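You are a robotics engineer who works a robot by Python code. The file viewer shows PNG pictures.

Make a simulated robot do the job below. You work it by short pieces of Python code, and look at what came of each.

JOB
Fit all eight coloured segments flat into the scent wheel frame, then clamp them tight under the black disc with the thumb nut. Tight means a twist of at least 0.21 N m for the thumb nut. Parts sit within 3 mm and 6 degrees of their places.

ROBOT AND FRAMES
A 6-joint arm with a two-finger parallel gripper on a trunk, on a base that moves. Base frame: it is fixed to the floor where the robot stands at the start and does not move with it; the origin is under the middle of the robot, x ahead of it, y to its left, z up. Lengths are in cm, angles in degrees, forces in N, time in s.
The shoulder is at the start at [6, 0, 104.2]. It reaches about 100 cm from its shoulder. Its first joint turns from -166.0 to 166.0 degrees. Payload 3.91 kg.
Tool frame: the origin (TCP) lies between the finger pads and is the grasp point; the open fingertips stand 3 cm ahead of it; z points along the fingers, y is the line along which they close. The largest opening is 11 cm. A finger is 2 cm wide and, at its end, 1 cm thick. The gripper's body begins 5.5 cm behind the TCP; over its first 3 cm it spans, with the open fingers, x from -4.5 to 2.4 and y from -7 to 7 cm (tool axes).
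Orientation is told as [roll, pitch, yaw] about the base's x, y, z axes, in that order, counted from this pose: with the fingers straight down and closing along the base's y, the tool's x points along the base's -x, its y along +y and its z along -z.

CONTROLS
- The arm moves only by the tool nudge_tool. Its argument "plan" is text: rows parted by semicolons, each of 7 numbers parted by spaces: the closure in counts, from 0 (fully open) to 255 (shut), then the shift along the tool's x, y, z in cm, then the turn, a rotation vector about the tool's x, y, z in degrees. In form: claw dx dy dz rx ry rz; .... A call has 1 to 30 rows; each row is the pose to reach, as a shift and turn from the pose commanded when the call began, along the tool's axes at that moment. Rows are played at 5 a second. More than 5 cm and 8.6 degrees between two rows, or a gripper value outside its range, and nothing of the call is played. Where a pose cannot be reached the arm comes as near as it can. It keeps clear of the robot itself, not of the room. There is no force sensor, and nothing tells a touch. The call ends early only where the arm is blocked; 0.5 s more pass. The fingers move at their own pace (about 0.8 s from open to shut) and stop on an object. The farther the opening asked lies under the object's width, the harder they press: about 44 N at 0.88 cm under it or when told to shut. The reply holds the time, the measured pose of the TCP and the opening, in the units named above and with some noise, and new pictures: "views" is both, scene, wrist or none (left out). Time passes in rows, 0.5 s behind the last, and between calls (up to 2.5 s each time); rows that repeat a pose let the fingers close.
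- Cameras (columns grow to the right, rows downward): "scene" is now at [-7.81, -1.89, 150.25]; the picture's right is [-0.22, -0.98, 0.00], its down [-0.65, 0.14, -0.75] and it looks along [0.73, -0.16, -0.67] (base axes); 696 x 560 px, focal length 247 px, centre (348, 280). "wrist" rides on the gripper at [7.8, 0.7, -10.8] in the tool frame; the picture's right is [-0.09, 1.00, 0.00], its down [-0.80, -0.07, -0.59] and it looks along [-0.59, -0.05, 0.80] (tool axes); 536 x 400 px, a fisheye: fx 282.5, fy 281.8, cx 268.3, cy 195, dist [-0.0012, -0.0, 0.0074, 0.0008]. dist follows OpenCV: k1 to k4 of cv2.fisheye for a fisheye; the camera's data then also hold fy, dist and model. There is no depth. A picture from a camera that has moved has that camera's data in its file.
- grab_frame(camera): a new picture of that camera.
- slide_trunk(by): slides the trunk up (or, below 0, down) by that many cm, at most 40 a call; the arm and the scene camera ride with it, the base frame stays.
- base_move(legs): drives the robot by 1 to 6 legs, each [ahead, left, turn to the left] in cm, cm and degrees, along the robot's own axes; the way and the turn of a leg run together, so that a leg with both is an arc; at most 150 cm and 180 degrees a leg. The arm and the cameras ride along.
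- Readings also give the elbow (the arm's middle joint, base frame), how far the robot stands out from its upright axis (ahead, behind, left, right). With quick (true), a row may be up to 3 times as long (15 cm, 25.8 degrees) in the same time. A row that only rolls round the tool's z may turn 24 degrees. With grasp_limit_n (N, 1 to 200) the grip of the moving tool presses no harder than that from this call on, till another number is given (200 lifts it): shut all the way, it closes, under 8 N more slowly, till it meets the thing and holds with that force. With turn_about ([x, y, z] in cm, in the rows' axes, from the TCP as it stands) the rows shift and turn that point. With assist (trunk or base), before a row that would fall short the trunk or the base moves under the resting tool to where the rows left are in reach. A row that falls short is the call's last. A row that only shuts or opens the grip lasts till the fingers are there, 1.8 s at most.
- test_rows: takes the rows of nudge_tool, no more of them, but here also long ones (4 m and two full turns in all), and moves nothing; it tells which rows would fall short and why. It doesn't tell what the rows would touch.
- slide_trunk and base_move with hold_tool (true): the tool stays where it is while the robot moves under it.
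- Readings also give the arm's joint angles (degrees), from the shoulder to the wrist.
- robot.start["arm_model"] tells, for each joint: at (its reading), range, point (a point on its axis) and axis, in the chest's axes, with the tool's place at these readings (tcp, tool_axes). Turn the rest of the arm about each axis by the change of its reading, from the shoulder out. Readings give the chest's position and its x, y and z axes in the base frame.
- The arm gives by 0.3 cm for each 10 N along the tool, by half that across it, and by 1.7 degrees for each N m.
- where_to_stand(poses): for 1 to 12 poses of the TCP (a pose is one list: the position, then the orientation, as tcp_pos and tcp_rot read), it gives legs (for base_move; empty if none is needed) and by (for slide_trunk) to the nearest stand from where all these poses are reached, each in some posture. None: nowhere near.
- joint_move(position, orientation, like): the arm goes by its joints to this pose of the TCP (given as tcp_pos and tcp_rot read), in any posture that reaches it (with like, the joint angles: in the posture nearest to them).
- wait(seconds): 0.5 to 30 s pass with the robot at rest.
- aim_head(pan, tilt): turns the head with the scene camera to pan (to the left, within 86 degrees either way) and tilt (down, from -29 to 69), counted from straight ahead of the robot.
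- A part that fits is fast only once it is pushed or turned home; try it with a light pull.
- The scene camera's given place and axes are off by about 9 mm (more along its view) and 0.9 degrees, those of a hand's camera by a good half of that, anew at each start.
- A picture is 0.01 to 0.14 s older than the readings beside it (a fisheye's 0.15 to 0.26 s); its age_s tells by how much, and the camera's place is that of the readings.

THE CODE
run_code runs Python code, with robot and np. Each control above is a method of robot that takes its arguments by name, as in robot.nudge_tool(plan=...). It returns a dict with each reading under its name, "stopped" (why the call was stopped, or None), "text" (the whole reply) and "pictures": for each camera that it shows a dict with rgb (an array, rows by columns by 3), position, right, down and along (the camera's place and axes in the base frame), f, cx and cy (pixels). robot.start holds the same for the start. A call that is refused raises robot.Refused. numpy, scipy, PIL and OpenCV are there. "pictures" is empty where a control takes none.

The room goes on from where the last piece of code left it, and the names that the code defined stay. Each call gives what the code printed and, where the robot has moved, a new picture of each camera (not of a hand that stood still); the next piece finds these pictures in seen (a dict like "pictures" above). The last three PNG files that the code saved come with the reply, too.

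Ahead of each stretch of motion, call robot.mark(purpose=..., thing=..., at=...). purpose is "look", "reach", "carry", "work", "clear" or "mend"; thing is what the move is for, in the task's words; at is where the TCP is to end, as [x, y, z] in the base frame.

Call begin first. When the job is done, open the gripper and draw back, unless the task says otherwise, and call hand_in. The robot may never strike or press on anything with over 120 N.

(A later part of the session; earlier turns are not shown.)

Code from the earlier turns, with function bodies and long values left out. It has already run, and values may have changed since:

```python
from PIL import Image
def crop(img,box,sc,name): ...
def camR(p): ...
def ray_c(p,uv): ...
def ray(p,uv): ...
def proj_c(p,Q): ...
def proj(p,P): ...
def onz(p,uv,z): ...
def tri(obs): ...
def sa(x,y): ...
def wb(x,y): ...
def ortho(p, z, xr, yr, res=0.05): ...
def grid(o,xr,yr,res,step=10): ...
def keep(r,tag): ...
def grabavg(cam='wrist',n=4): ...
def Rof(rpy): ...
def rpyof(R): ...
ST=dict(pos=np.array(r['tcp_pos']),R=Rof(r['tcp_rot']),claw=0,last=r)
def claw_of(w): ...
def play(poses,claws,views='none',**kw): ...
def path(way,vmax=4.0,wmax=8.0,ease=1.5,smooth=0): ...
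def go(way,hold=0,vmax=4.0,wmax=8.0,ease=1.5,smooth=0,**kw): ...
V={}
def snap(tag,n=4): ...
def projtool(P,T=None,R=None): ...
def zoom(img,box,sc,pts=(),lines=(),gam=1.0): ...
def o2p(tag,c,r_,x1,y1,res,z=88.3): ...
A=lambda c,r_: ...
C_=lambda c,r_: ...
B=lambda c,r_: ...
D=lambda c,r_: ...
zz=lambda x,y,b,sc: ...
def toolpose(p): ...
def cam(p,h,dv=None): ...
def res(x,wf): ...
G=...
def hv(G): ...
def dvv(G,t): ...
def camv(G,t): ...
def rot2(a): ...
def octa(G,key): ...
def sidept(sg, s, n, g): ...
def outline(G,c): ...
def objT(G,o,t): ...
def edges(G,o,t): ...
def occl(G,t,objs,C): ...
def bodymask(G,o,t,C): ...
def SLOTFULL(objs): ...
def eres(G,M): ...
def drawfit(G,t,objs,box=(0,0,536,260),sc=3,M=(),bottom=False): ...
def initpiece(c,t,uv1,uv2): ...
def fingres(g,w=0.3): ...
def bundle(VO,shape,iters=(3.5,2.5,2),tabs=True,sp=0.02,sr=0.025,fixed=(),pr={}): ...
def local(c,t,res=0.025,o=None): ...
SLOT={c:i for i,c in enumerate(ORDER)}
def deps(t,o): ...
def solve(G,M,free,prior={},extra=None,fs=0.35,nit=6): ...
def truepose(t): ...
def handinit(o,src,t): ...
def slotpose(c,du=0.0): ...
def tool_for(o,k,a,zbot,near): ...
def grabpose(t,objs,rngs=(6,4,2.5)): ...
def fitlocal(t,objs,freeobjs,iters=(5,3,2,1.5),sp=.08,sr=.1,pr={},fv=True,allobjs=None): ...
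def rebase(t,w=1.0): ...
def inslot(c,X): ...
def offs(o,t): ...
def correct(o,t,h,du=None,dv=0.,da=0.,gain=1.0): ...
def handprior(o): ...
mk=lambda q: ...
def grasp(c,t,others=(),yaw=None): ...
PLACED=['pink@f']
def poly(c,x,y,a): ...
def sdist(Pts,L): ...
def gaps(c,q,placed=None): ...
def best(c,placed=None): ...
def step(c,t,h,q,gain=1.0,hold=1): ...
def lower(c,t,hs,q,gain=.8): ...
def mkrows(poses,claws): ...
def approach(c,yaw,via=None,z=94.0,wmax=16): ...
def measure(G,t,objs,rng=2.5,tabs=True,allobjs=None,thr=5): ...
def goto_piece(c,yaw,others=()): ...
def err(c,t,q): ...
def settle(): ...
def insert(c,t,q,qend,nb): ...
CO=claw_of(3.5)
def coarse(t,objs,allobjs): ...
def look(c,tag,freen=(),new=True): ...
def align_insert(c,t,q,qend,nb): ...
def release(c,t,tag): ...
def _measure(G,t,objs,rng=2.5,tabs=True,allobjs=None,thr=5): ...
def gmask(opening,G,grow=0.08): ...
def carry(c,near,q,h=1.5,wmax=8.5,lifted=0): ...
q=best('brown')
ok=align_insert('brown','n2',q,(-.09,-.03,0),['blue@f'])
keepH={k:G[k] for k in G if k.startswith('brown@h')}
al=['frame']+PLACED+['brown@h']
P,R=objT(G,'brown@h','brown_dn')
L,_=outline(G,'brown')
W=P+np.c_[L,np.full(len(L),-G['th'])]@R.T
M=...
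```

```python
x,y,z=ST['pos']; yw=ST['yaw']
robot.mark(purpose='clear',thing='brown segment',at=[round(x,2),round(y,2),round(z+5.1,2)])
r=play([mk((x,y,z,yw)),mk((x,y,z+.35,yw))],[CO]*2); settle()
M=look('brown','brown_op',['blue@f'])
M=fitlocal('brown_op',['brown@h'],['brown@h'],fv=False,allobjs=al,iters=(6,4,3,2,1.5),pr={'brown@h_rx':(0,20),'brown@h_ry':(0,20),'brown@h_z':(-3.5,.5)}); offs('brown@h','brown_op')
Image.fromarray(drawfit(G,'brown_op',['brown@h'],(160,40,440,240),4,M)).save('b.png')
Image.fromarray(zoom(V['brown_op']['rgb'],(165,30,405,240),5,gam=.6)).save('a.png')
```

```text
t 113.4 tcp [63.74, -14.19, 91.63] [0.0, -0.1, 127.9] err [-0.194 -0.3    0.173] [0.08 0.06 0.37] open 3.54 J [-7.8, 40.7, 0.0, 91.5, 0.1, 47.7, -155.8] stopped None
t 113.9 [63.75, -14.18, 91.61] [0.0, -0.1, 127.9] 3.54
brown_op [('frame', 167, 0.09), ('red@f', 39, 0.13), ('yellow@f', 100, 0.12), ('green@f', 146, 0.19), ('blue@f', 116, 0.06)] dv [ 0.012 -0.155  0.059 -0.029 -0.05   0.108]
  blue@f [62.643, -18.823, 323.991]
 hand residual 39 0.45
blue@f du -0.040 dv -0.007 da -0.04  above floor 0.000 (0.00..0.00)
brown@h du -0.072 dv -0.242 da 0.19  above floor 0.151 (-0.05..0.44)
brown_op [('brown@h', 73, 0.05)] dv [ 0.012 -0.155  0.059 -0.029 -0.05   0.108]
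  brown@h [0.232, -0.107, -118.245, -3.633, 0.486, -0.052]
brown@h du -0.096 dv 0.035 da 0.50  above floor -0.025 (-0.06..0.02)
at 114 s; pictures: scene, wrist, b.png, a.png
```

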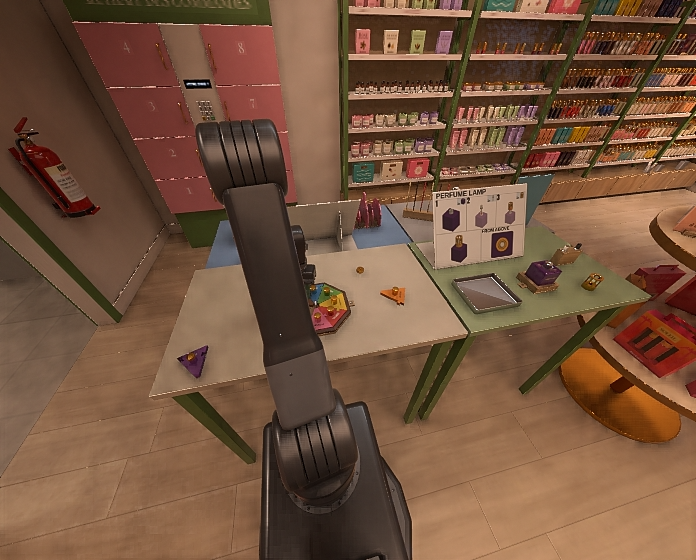

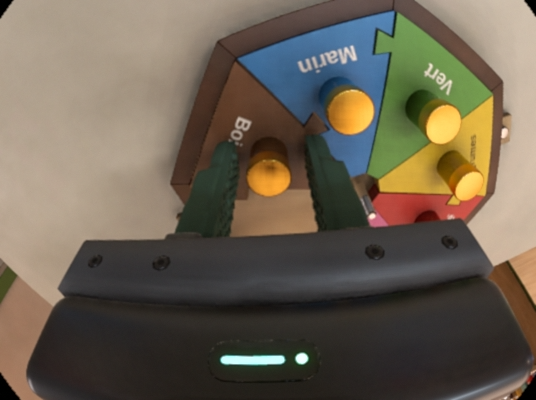

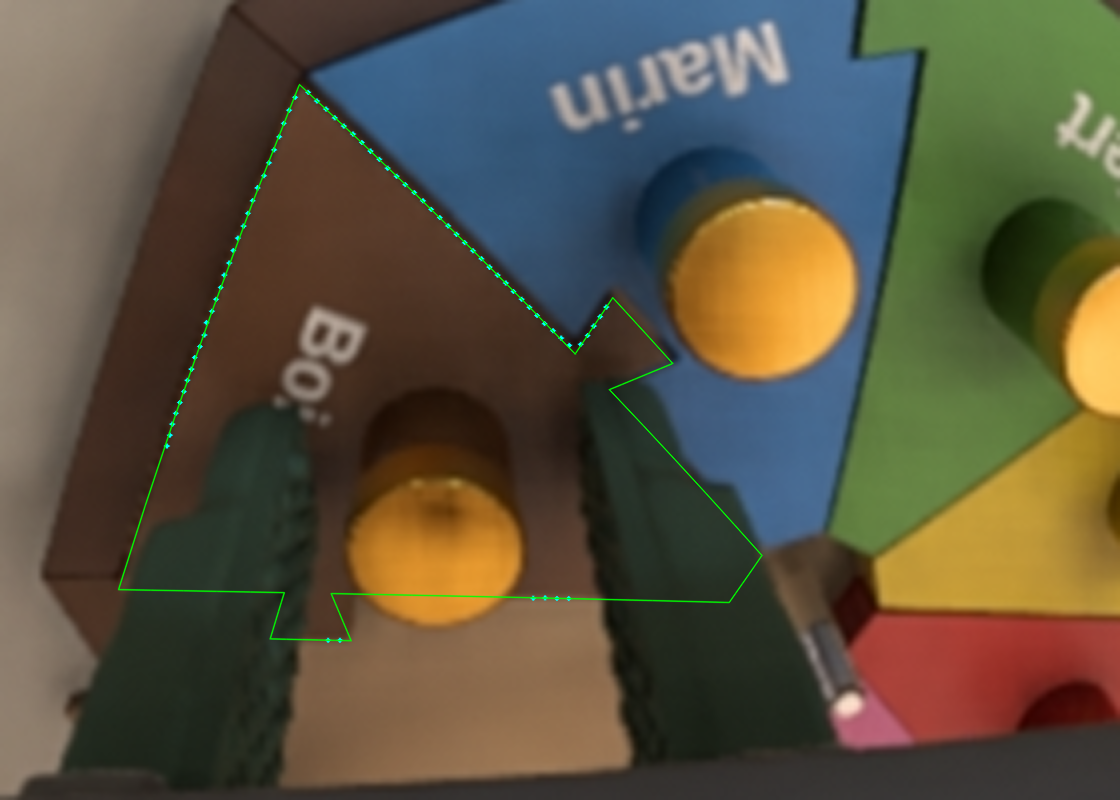

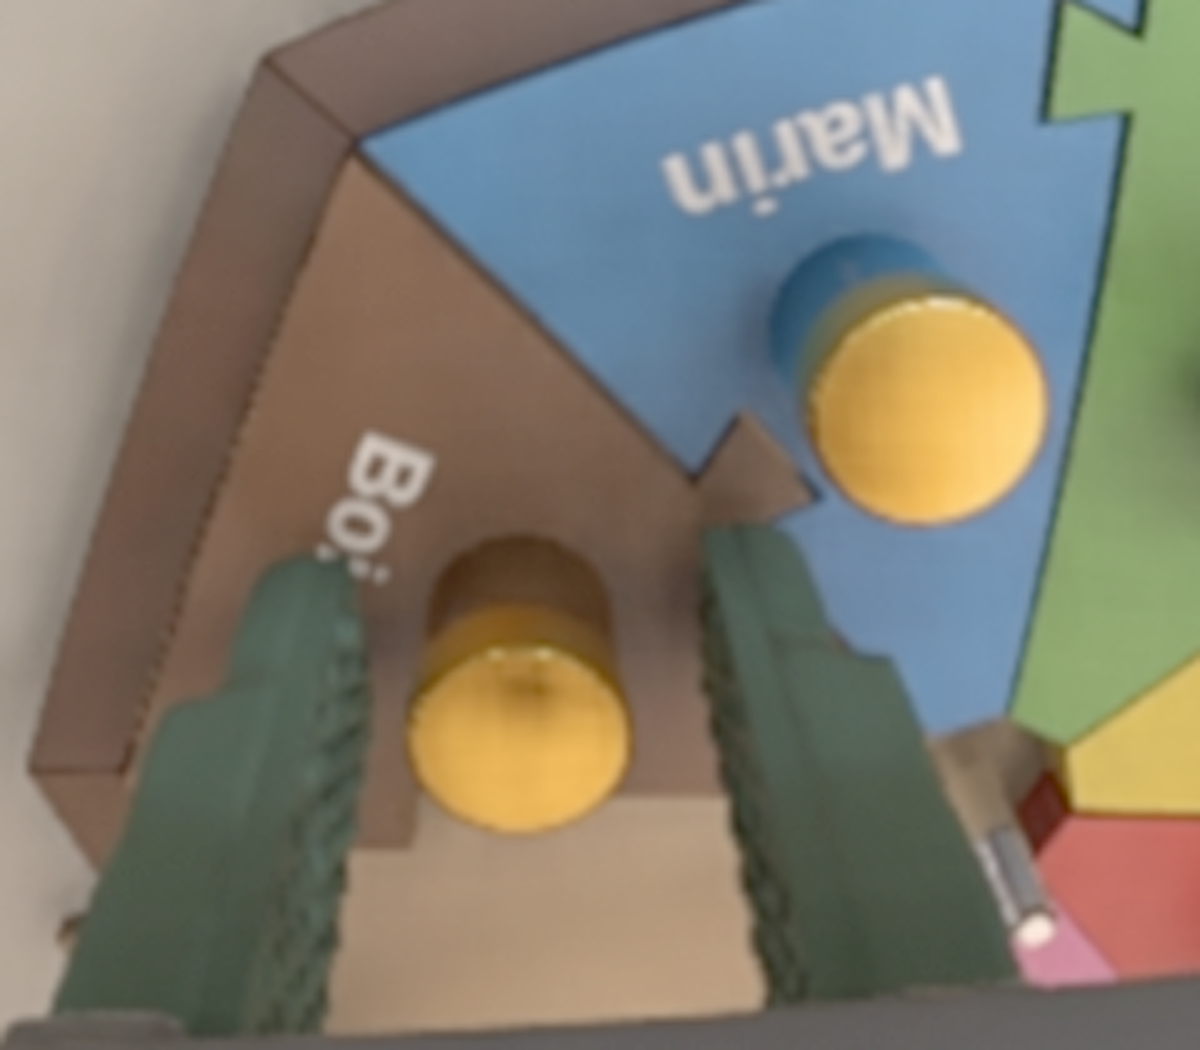

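```python
K,e=offs('brown@h','brown_op'); o='brown@f'
G[o+'_x'],G[o+'_y'],G[o+'_a']=K[0],K[1],G['fa']+45*SLOT['brown']+e; PLACED.append(o)
x,y,z=ST['pos']; yw=ST['yaw']; k=np.array([G['purple_x'],G['purple_y']])
r=approach('purple',48,via=[(x,y,95.2,yw),(x+.3,y+3,96.3,yw-8),(k[0]-.3,k[1]-2.5,96.2,51)],wmax=8.5)
snap('purple_1'); M=fitlocal('purple_1',['purple'],['purple'],iters=(8,5,3,2,1.5))
Image.fromarray(drawfit(G,'purple_1',['purple'],(100,0,460,250),3,M)).save('b.png')
```

```text
brown@h du -0.096 dv 0.035 da 0.50  above floor -0.025 (-0.06..0.02)
t 117.7 tcp [68.29, 21.45, 93.98] [0.2, 0.4, 48.2] err [-0.262 -0.21  -0.02 ] [-0.16  0.42  0.2 ] open 3.54 J [-54.2, 34.8, 0.0, 97.5, -0.1, 47.9, -29.7] stopped None
purple_1 [('purple', 174, 0.09)] dv [-0.     0.    -0.141  0.022  0.042 -0.   ]
  purple [68.507, 21.618, -15.978]
at 118 s; pictures: scene, wrist, b.png
```

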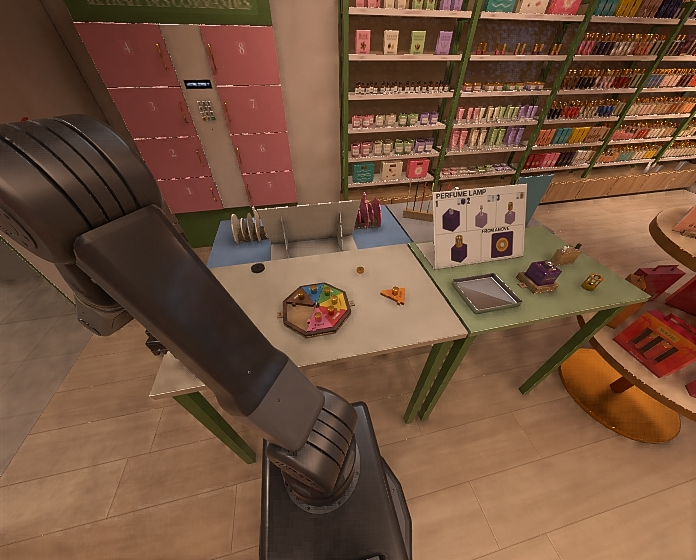

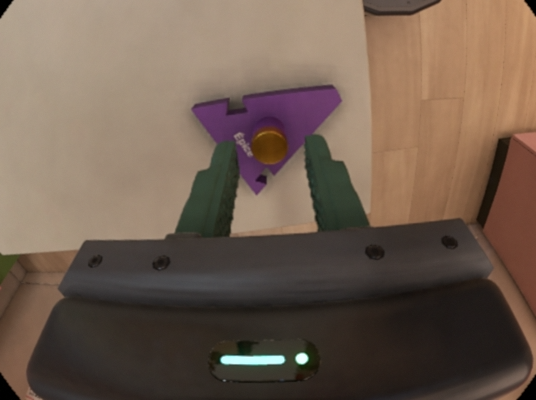

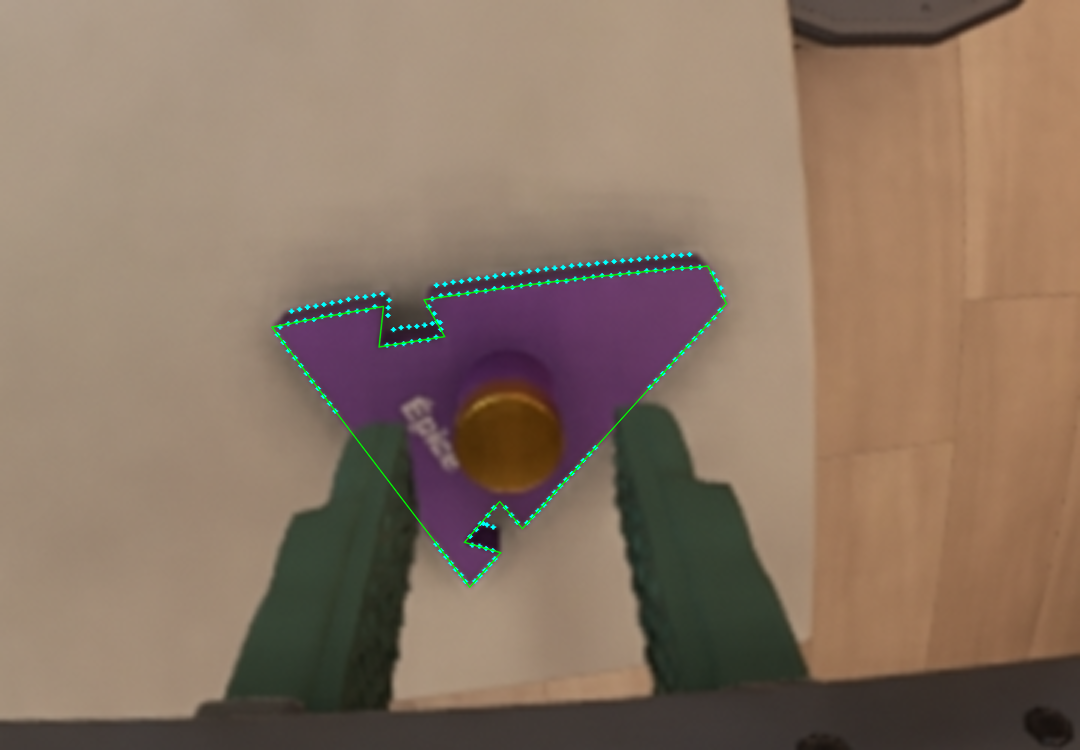

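```python
def grasp(c,t,others=(),yaw=None):
    rebase(t,.7)
    yaw=ST['yaw'] if yaw is None else yaw
    tgt=(G[c+'_x'],G[c+'_y'],G['zt']+G['th']+3.15,yaw)
    P,C,y=path([tgt],vmax=2.0); P+=[P[-1]]*2; C+=[C[-1],255]
    r=play(P,C); ST['yaw']=y
    tg=c+'_g'; snap(tg)
    for k in('_x','_y','_a'): G[c+'@t'+k]=G[c+k]
    M=fitlocal(tg,[c+'@t']+list(others),[c+'@t'],iters=(8,5,3,2,1.5),sp=.12)
    handinit(c+'@h',c+'@t',tg)
    assert 1.8<r['opening']<2.3 and G[c+'@h_z']>-3.46
    return M
M=grasp('purple','purple_1',[]); Image.fromarray(drawfit(G,'purple_g',['purple@h'],(160,60,400,240),3,M)).save('b.png')
q=best('purple')
r=carry('purple',118,q)
M=look('purple','u2',['brown@f','blue@f','green@f']); q=best('purple')
Image.fromarray(drawfit(G,'u2',['frame','purple@h']+PLACED,(100,0,500,250),3.5,M)).save('a.png')
```

```text
rebase [-0.272 -0.186 -0.059] [-0.213  0.303  0.039]
t 119.5 tcp [68.51, 21.51, 90.21] [0.2, 0.3, 48.2] err [ 0.003 -0.108  0.171] [-0.09  0.35  0.2 ] open 2.06 J [-54.1, 39.3, 0.0, 98.1, 0.0, 42.7, -29.8] stopped None
purple_g [('purple@t', 189, 0.09)] dv [-0.     0.    -0.006  0.     0.07  -0.   ]
  purple@t [68.587, 21.7, -15.817]
purple@h [ 0.054  0.043 -3.334] -63.857861301568235 -0.19708011471354278 -0.32927347563291304
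best purple [-0.108  0.077  0.492] min gap 0.041
hover [ 61.19  -9.94  92.77 118.38]
t 123.8 tcp [61.35, -10.31, 92.83] [0.0, -0.1, 118.6] err [ 0.158 -0.365  0.059] [0.09 0.05 0.22] open 2.06 J [-11.0, 35.5, 0.0, 98.9, 0.1, 45.7, -143.5] stopped None
t 124.3 [61.35, -10.31, 92.83] [0.0, -0.1, 118.6] 2.06
u2 [('frame', 153, 0.08), ('pink@f', 72, 0.14), ('red@f', 109, 0.22), ('yellow@f', 116, 0.12), ('green@f', 60, 0.06), ('blue@f', 68, 0.1), ('brown@f', 15, 0.14)] dv [-0.104 -0.301 -0.009 -0.096 -0.008  0.048]
  brown@f [63.741, -14.026, 369.245]
  blue@f [62.683, -18.872, 324.166]
  green@f [58.382, -21.328, 278.688]
 hand residual 184 0.1
brown@f du -0.076 dv 0.049 da 0.21  above floor 0.000 (0.00..0.00)
blue@f du 0.022 dv -0.023 da 0.13  above floor 0.000 (0.00..0.00)
green@f du -0.099 dv -0.095 da -0.34  above floor 0.000 (0.00..0.00)
purple@h du -0.341 dv -0.176 da 0.65  above floor 1.583 (1.56..1.62)
best purple [-0.08   0.059  0.226] min gap 0.032
at 124 s; pictures: scene, wrist, b.png, a.png
```

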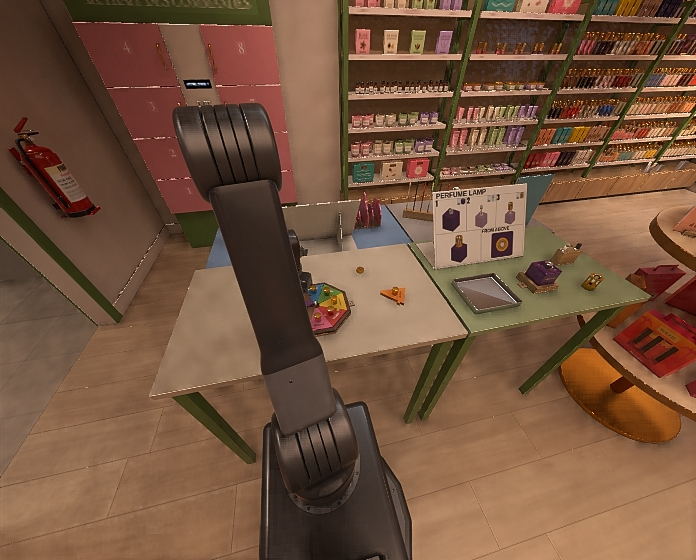

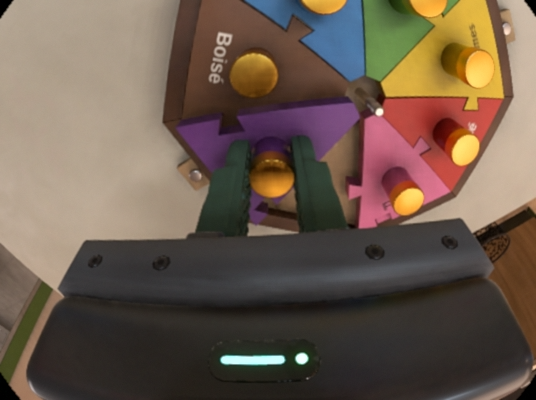

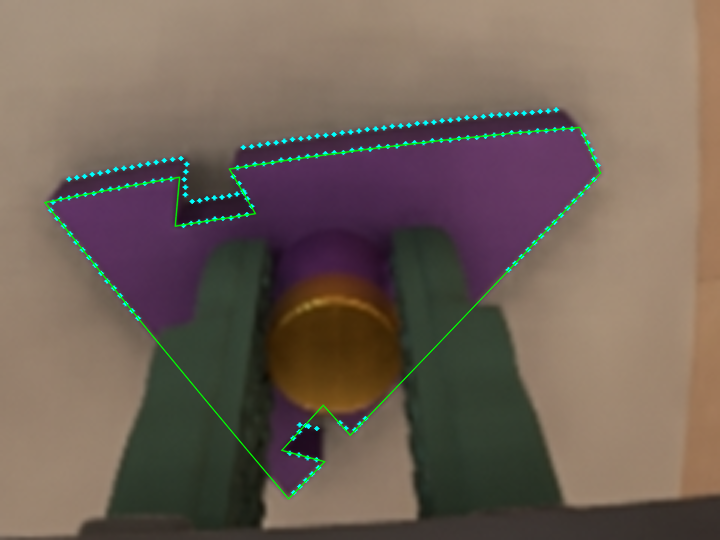

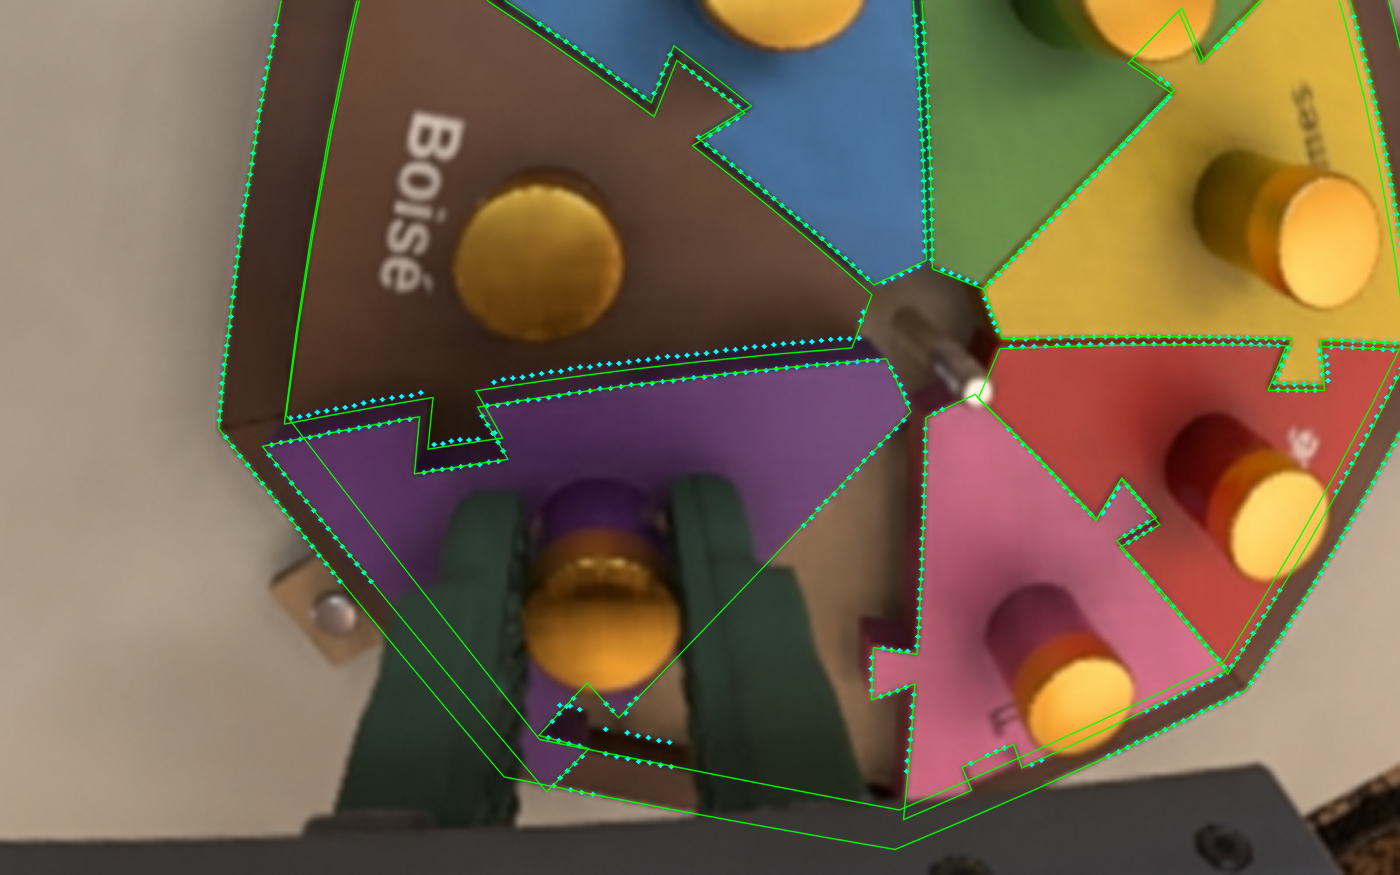

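```python
M=look('purple','u2',['pink@f','red@f','yellow@f'],new=False)
q=np.array([-.10,.06,.3])
ok=align_insert('purple','u2',q,(-.14,.03,0.1),['brown@f','pink@f']); print(ok)
```

```text
u2 [('frame', 153, 0.08), ('pink@f', 70, 0.1), ('red@f', 108, 0.13), ('yellow@f', 116, 0.09), ('green@f', 60, 0.06), ('blue@f', 68, 0.08), ('brown@f', 15, 0.14)] dv [-0.103 -0.302 -0.011 -0.085 -0.006  0.031]
  pink@f [52.367, -11.283, 144.099]
  red@f [51.189, -15.942, 189.15]
  yellow@f [53.718, -20.176, 233.766]
 hand residual 184 0.1
pink@f du -0.055 dv -0.060 da 0.07  above floor 0.000 (0.00..0.00)
red@f du -0.067 dv -0.128 da 0.12  above floor 0.000 (0.00..0.00)
yellow@f du -0.076 dv -0.049 da -0.27  above floor 0.000 (0.00..0.00)
purple@h du -0.340 dv -0.177 da 0.63  above floor 1.581 (1.55..1.62)
purple@h du -0.340 dv -0.177 da 0.63  above floor 1.581 (1.55..1.62)
t 125.0 tcp [61.14, -9.79, 92.43] [-0.1, -0.1, 118.0] err [-0.001 -0.178 -0.061] [ 0.14 -0.04 -0.05] open 2.06 J [-11.4, 35.7, 0.0, 99.3, 0.1, 45.0, -142.6] stopped None
t 125.5 [61.12, -9.78, 92.43] [-0.1, -0.1, 118.0] 2.06
purple_al [('frame', 152, 0.07), ('pink@f', 105, 0.12), ('red@f', 80, 0.17), ('yellow@f', 109, 0.08), ('green@f', 56, 0.08), ('blue@f', 32, 0.15), ('brown@f', 51, 0.22)] dv [-0.021 -0.163 -0.061 -0.094  0.014  0.094]
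 hand residual 171 0.1
purple@h du -0.080 dv 0.065 da 0.19  above floor 1.231 (1.21..1.27)
purple@h du -0.080 dv 0.065 da 0.19  above floor 1.231 (1.21..1.27)
left 0.020148489537109605 1.2311038414053854
purple@h du -0.080 dv 0.065 da 0.19  above floor 1.231 (1.21..1.27)
t 126.2 tcp [61.15, -9.83, 92.08] [-0.1, -0.1, 118.0] err [ 0.015 -0.204 -0.029] [ 0.14 -0.04 -0.14] open 2.06 J [-11.3, 36.1, 0.0, 99.5, 0.1, 44.5, -142.6] stopped None
t 126.7 [61.15, -9.83, 92.08] [-0.1, -0.1, 118.0] 2.06
purple_in [('frame', 145, 0.07), ('pink@f', 99, 0.09), ('red@f', 81, 0.16), ('yellow@f', 110, 0.07), ('green@f', 57, 0.05), ('blue@f', 33, 0.1), ('brown@f', 53, 0.43)] dv [ 0.016 -0.211 -0.016  0.016 -0.062  0.009]
  brown@f [63.723, -14.072, 370.667]
  pink@f [52.36, -11.281, 144.175]
 hand residual 120 0.08
brown@f du -0.101 dv 0.007 da 1.63  above floor 0.000 (0.00..0.00)
pink@f du -0.047 dv -0.058 da 0.14  above floor 0.000 (0.00..0.00)
purple@h du -0.092 dv 0.064 da 0.12  above floor 0.867 (0.84..0.91)
purple@h du -0.092 dv 0.064 da 0.12  above floor 0.867 (0.84..0.91)
purple@h du -0.092 dv 0.064 da 0.12  above floor 0.867 (0.84..0.91)
t 127.8 tcp [61.06, -9.89, 91.52] [-0.1, 0.0, 118.0] err [-0.074 -0.205  0.278] [ 0.05 -0.09 -0.12] open 2.06 J [-11.4, 36.9, 0.0, 100.0, -0.1, 43.0, -142.4] stopped None
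t 128.3 [61.04, -9.87, 91.5] [0.1, 0.2, 118.1] 2.06
purple_dn [('frame', 133, 0.08), ('pink@f', 93, 0.09), ('red@f', 81, 0.16), ('yellow@f', 103, 0.08), ('green@f', 58, 0.08), ('blue@f', 35, 0.13), ('brown@f', 51, 0.09)] dv [ 0.083 -0.248  0.046  0.118  0.013  0.04 ]
  brown@f [63.725, -14.168, 369.523]
  pink@f [52.364, -11.281, 144.207]
 hand residual 120 0.08
brown@f du -0.114 dv -0.089 da 0.49  above floor 0.000 (0.00..0.00)
pink@f du -0.051 dv -0.060 da 0.18  above floor 0.000 (0.00..0.00)
purple@h du -0.121 dv 0.176 da 0.14  above floor 0.090 (0.08..0.10)
purple@h du -0.121 dv 0.176 da 0.14  above floor 0.090 (0.08..0.10)
True
at 128 s; pictures: scene, wrist, a.png
```

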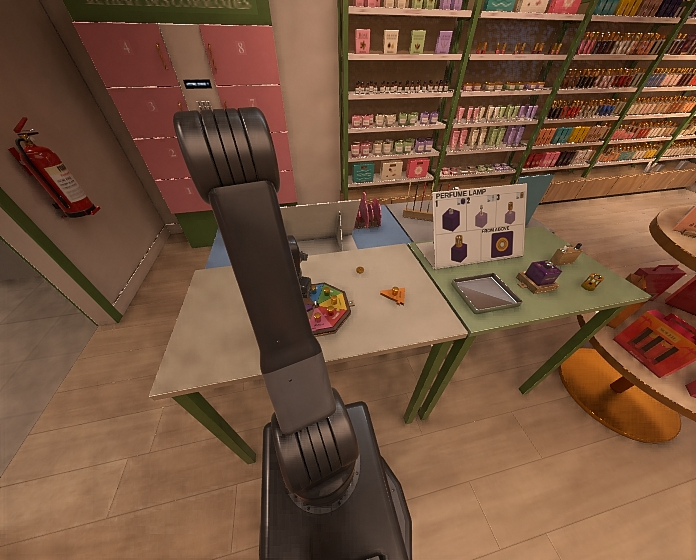

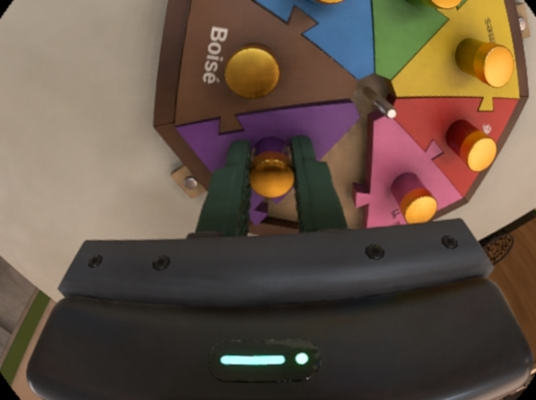

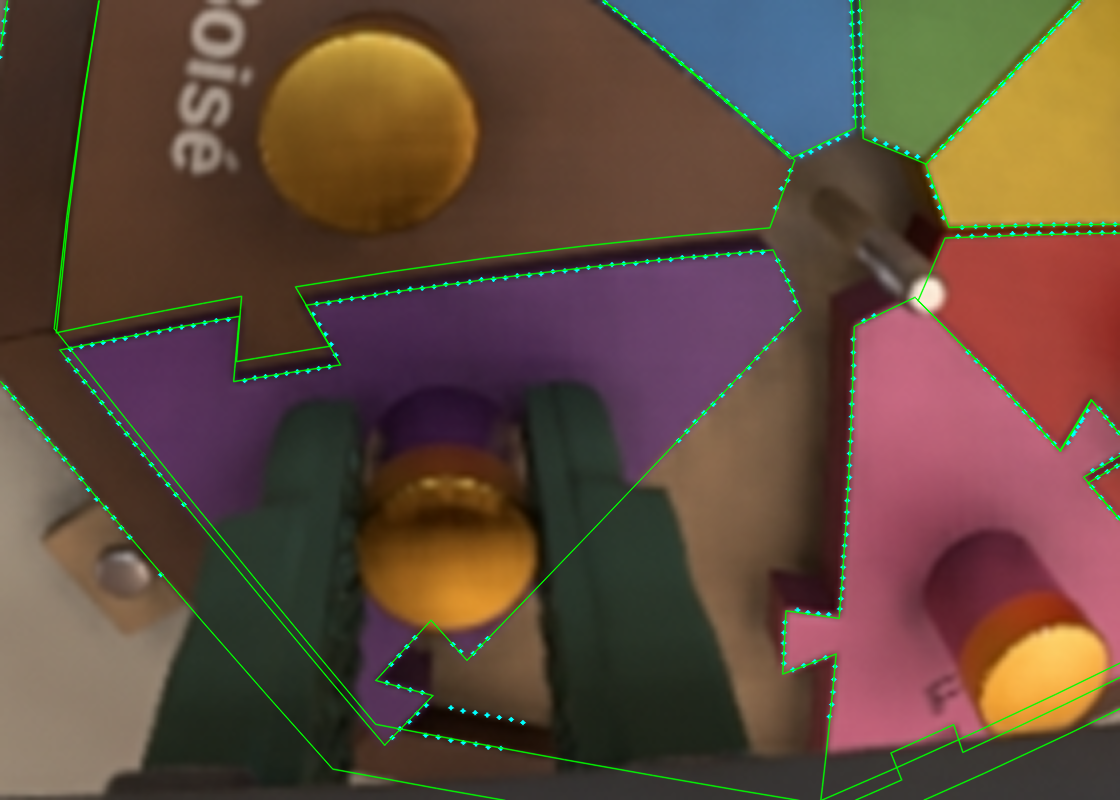

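```python
def setq(o,q):
    c=o.split('@')[0]; a=G['fa']+45*SLOT[c]; k=np.array([G['fx'],G['fy']])+rot2(a)@np.array([G['uk']+q[0],q[1]])
    G[o+'_x'],G[o+'_y'],G[o+'_a']=k[0],k[1],a+q[2]
setq('brown@f',(-.09,.04,.3))
for qp in [(-.12,.176,.14),(-.08,0,0),(-.06,-.04,0),(-.06,-.08,0),(-.04,-.08,0),(-.06,-.12,0),(-.1,-.08,0),(-.06,-.08,-.4),(-.06,-.08,.4)]:
    setq('purple@f',qp); print(qp,end=' '); best('orange',['pink@f','purple@f'])
```

```text
(-0.12, 0.176, 0.14) best orange [-0.005  0.068  0.262] min gap -0.049
(-0.08, 0, 0) best orange [-0.05  -0.024  0.052] min gap 0.018
(-0.06, -0.04, 0) best orange [-0.056 -0.035 -0.036] min gap 0.019
(-0.06, -0.08, 0) best orange [-0.063 -0.041 -0.165] min gap 0.012
(-0.04, -0.08, 0) best orange [-0.058 -0.039 -0.101] min gap 0.017
(-0.06, -0.12, 0) best orange [-0.07  -0.048 -0.313] min gap 0.004
(-0.1, -0.08, 0) best orange [-0.073 -0.045 -0.285] min gap 0.001
(-0.06, -0.08, -0.4) best orange [-0.061 -0.041 -0.148] min gap 0.014
(-0.06, -0.08, 0.4) best orange [-0.065 -0.039 -0.157] min gap 0.010
at 128 s; pictures: none, as the robot has not moved
```

```python
robot.mark(purpose='work',thing='purple segment',at=[round(float(v),2) for v in ST['pos']])
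qp=(-.07,-.04,0)
tg=correct('purple@h','purple_dn',.09+.25,qp[0],qp[1]+.06,qp[2])
r=play([mk(tg)],[255]); ST['yaw']=tg[3]; settle()
M=look('purple','purple_s',['pink@f'])
Image.fromarray(drawfit(G,'purple_s',['frame','purple@h']+PLACED,(160,40,440,240),4,M)).save('a.png')
```

```text
purple@h du -0.121 dv 0.176 da 0.14  above floor 0.090 (0.08..0.10)
t 128.9 tcp [61.11, -9.83, 91.56] [0.1, 0.0, 118.1] err [-0.181 -0.095  0.068] [-0.05  0.09  0.12] open 2.06 J [-11.5, 36.7, 0.0, 99.7, -0.2, 43.5, -142.2] stopped None
t 129.4 [61.12, -9.83, 91.57] [0.1, 0.0, 118.1] 2.06
purple_s [('frame', 135, 0.07), ('pink@f', 94, 0.07), ('red@f', 81, 0.19), ('yellow@f', 102, 0.08), ('green@f', 58, 0.06), ('blue@f', 34, 0.1), ('brown@f', 52, 0.15)] dv [ 0.038 -0.231 -0.034 -0.101 -0.002 -0.008]
  pink@f [52.362, -11.282, 144.206]
 hand residual 120 0.06
pink@f du -0.050 dv -0.058 da 0.17  above floor 0.000 (0.00..0.00)
purple@h du -0.013 dv 0.059 da 0.10  above floor 0.327 (0.31..0.35)
at 129 s; pictures: scene, wrist, a.png
```

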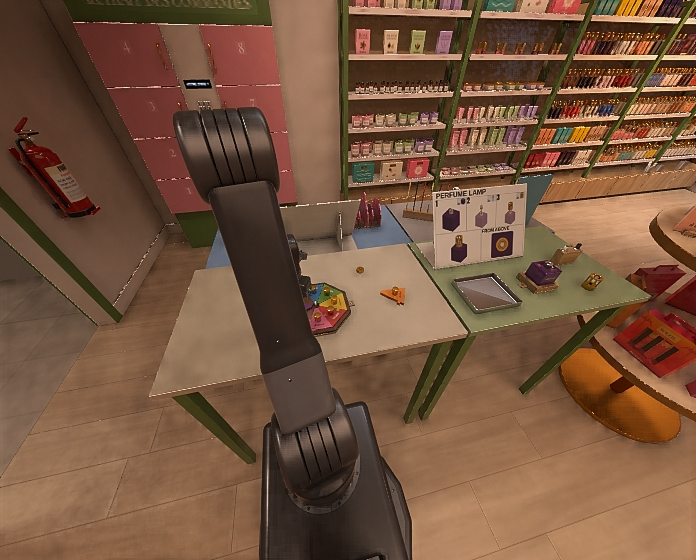

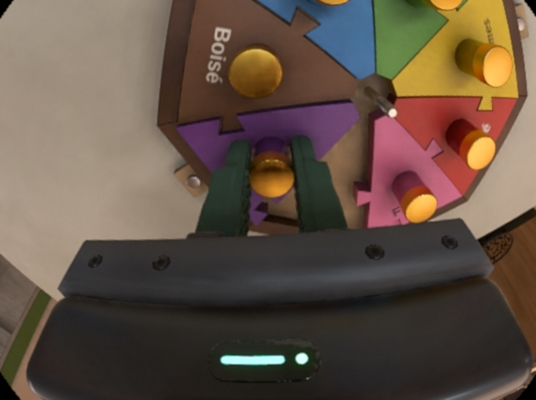

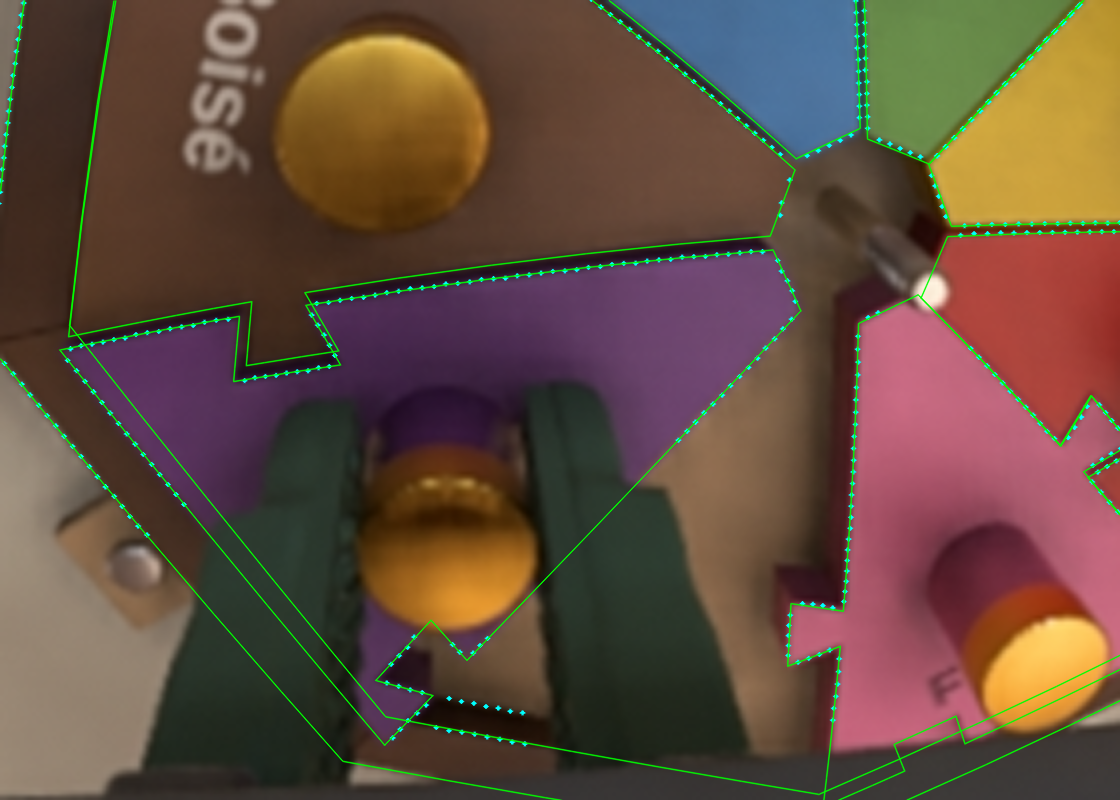

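```python
lower('purple','purple_s',[.25,.10],(-.06,-.055,0),gain=1.0); settle()
M=look('purple','purple_s2',['pink@f'])
K,e=offs('purple@h','purple_s2'); uv=inslot('purple',K)[0]; setq('purple@f',(uv[0]-G['uk'],uv[1],e)); best('orange',['pink@f','purple@f'])
```

```text
purple@h du -0.013 dv 0.059 da 0.10  above floor 0.327 (0.31..0.35)
t 130.2 tcp [61.35, -9.86, 91.35] [0.1, 0.0, 118.1] err [-0.005 -0.02   0.085] [-0.05  0.09  0.22] open 2.06 J [-11.5, 37.1, 0.0, 99.6, -0.1, 43.3, -142.2] stopped None
t 130.7 [61.35, -9.86, 91.34] [0.1, 0.0, 118.0] 2.06
purple_s2 [('frame', 129, 0.08), ('pink@f', 93, 0.07), ('red@f', 79, 0.14), ('yellow@f', 100, 0.07), ('green@f', 59, 0.08), ('blue@f', 35, 0.11), ('brown@f', 50, 0.09)] dv [-0.036 -0.19   0.013 -0.144 -0.041  0.062]
  pink@f [52.356, -11.282, 144.296]
 hand residual 120 0.23
pink@f du -0.045 dv -0.055 da 0.26  above floor 0.000 (0.00..0.00)
purple@h du -0.006 dv -0.035 da 0.17  above floor 0.098 (0.09..0.11)
purple@h du -0.006 dv -0.035 da 0.17  above floor 0.098 (0.09..0.11)
best orange [-0.047 -0.027  0.035] min gap 0.021
at 131 s; pictures: scene, wrist
```

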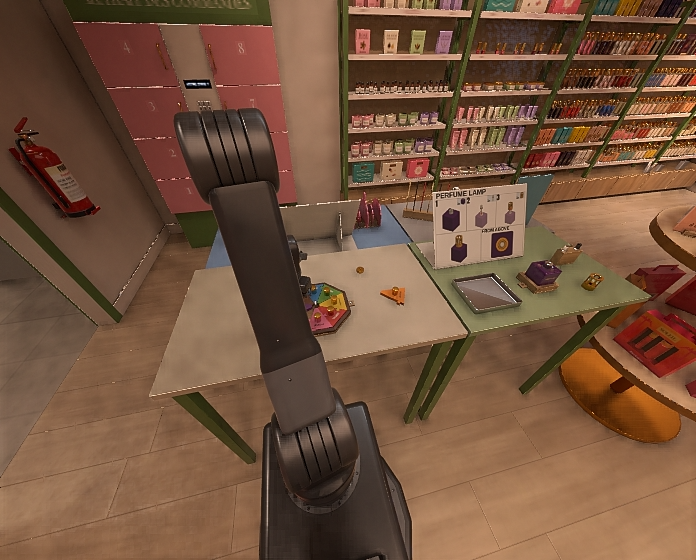

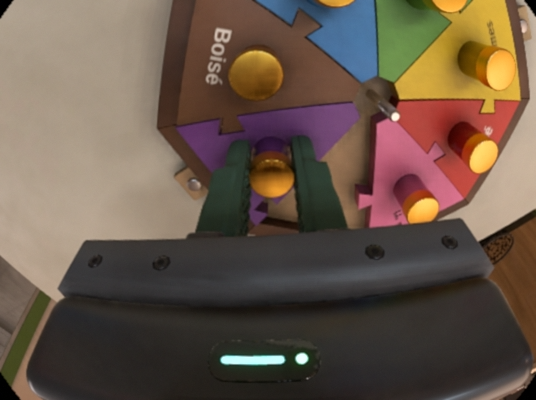

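```python
M=release('purple','purple_s2','u6'); best('orange')
M=goto_piece('orange',G['orange_a']+180)
```

```text
purple@h du -0.006 dv -0.035 da 0.17  above floor 0.098 (0.09..0.11)
t 132.2 tcp [61.39, -9.95, 96.13] [0.1, 0.0, 118.1] err [ 0.035 -0.11   0.065] [-0.05  0.09  0.22] open 3.56 J [-11.4, 31.8, 0.0, 97.6, -0.1, 50.6, -142.4] stopped None
u6 [('frame', 182, 0.07), ('pink@f', 85, 0.1), ('red@f', 76, 0.11), ('yellow@f', 99, 0.09), ('green@f', 50, 0.08), ('blue@f', 26, 0.09), ('brown@f', 81, 0.09), ('purple@f', 125, 0.24)] dv [ 0.021 -0.072 -0.027  0.091  0.017 -0.039]
  pink@f [52.347, -11.294, 144.204]
  red@f [51.197, -15.926, 189.063]
  yellow@f [53.718, -20.195, 233.801]
  green@f [58.372, -21.363, 278.732]
  blue@f [62.664, -18.869, 323.929]
  brown@f [63.541, -14.161, 369.111]
  purple@f [61.28, -9.927, 414.048]
pink@f du -0.045 dv -0.039 da 0.17  above floor 0.000 (0.00..0.00)
red@f du -0.077 dv -0.142 da 0.03  above floor 0.000 (0.00..0.00)
yellow@f du -0.061 dv -0.037 da -0.23  above floor 0.000 (0.00..0.00)
green@f du -0.066 dv -0.110 da -0.30  above floor 0.000 (0.00..0.00)
blue@f du 0.003 dv -0.031 da -0.10  above floor 0.000 (0.00..0.00)
brown@f du -0.294 dv -0.052 da 0.08  above floor 0.000 (0.00..0.00)
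purple@f du -0.027 dv -0.052 da 0.02  above floor 0.000 (0.00..0.00)
best orange [-0.055 -0.022 -0.021] min gap 0.026
t 136.2 tcp [41.09, -38.68, 94.18] [-0.3, 0.2, 29.2] err [ 0.043 -0.15   0.18 ] [-0.36  0.03 -0.02] open 3.56 J [30.0, 44.7, 0.0, 77.7, -0.2, 57.3, -94.9] stopped None
orange_1 [('orange', 192, 0.08)] dv [-0.     0.     0.019 -0.009  0.072  0.   ]
  orange [41.239, -38.496, -150.759]
at 136 s; pictures: scene, wrist, a.png, b.png
```

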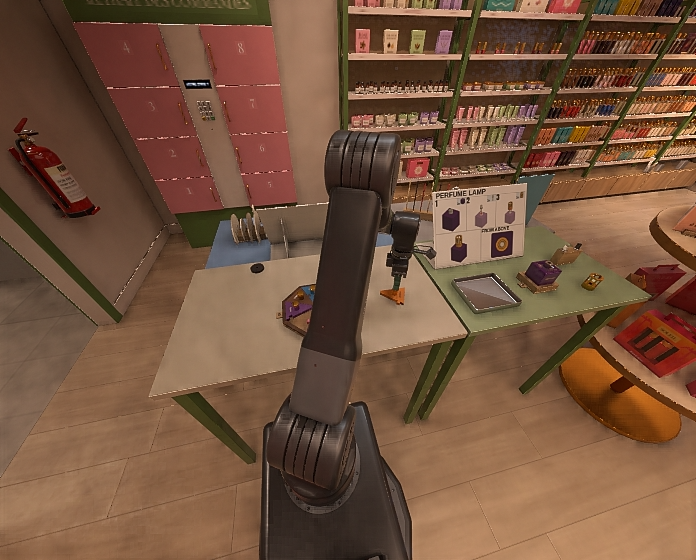

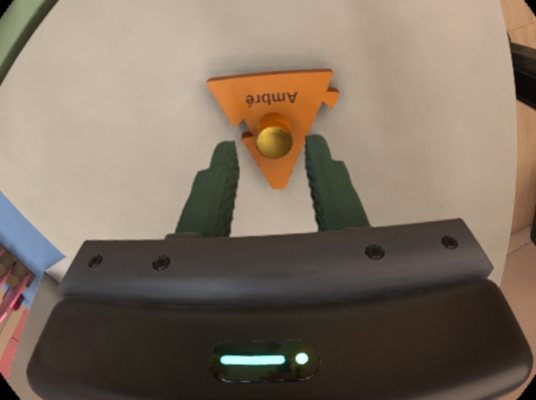

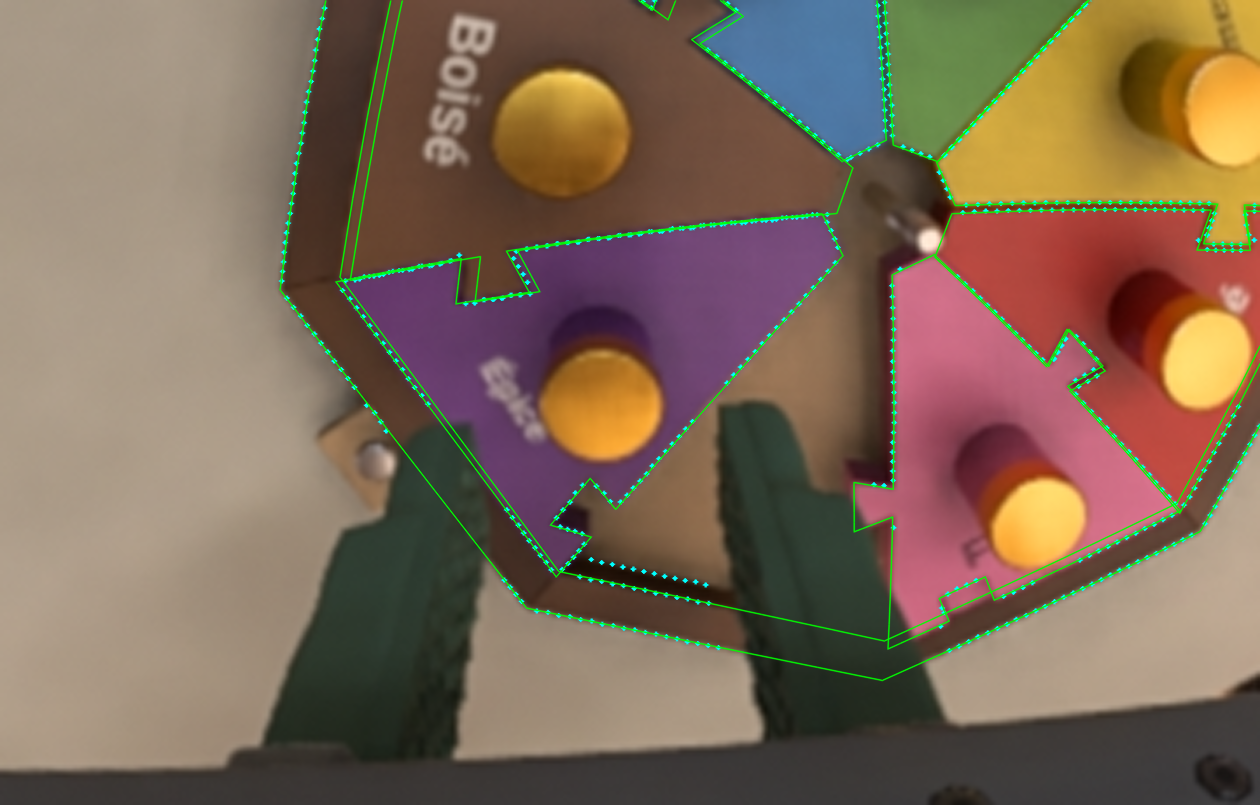

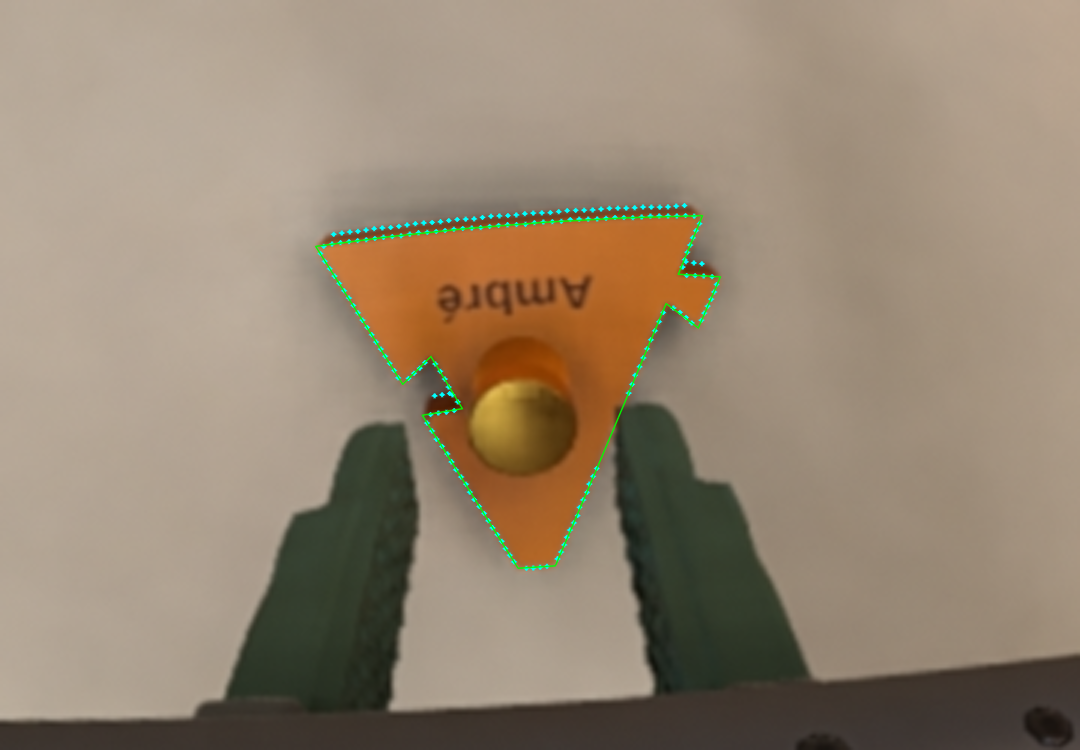

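```python
setq('brown@f',(-.07,0,.2))
_m2=measure
def measure(G,t,objs,rng=2.5,tabs=True,allobjs=None,thr=5):
    return _m2(G,t,[o for o in objs if o!='brown@f'],rng,tabs,allobjs or objs,thr)
M=grasp('orange','orange_1',[]); Image.fromarray(drawfit(G,'orange_g',['orange@h'],(160,60,400,240),3,M)).save('b.png')
q=best('orange')
r=carry('orange',-81,q,h=1.55)
M=look('orange','o2',['pink@f','purple@f']); q=best('orange')
Image.fromarray(drawfit(G,'o2',['frame','orange@h']+PLACED,(100,30,460,250),4,M)).save('a.png')
```

```text
rebase [ 0.127 -0.185  0.29 ] [-0.315  0.09  -0.162]
t 138.0 tcp [41.14, -38.67, 90.22] [-0.2, 0.2, 29.2] err [-0.099 -0.174  0.181] [-0.27  0.08 -0.02] open 2.02 J [29.8, 48.2, 0.0, 79.0, -0.2, 52.6, -94.7] stopped None
orange_g [('orange@t', 182, 0.09)] dv [-0.     0.    -0.091 -0.036  0.1   -0.   ]
  orange@t [41.325, -38.67, -150.838]
orange@h [ 0.001  0.015 -3.412] -179.99117809068304 0.025192281204270944 -0.2423869931441451
best orange [-0.055 -0.022 -0.021] min gap 0.026
hover [ 56.49  -8.78  92.9  -81.  ]
t 142.4 tcp [56.41, -8.83, 92.72] [0.1, 0.2, -80.8] err [-0.081 -0.048 -0.179] [ 0.21 -0.07  0.2 ] open 2.02 J [-9.7, 31.4, 0.0, 106.8, 0.3, 41.8, 54.5] stopped None
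t 142.9 [56.41, -8.83, 92.71] [0.1, 0.2, -80.8] 2.02
o2 [('frame', 117, 0.07), ('pink@f', 50, 0.07), ('red@f', 18, 0.03), ('yellow@f', 1, 0.19), ('purple@f', 56, 0.07)] dv [ 0.012 -0.014  0.063  0.061 -0.127  0.021]
  pink@f [52.354, -11.282, 144.067]
  purple@f [61.208, -9.905, 413.805]
 hand residual 176 0.15
pink@f du -0.043 dv -0.053 da 0.04  above floor 0.000 (0.00..0.00)
purple@f du -0.052 dv 0.019 da -0.23  above floor 0.000 (0.00..0.00)
orange@h du -0.083 dv 0.075 da 0.04  above floor 1.454 (1.44..1.48)
best orange [-0.049 -0.014 -0.072] min gap 0.018
at 143 s; pictures: scene, wrist, b.png, a.png
```

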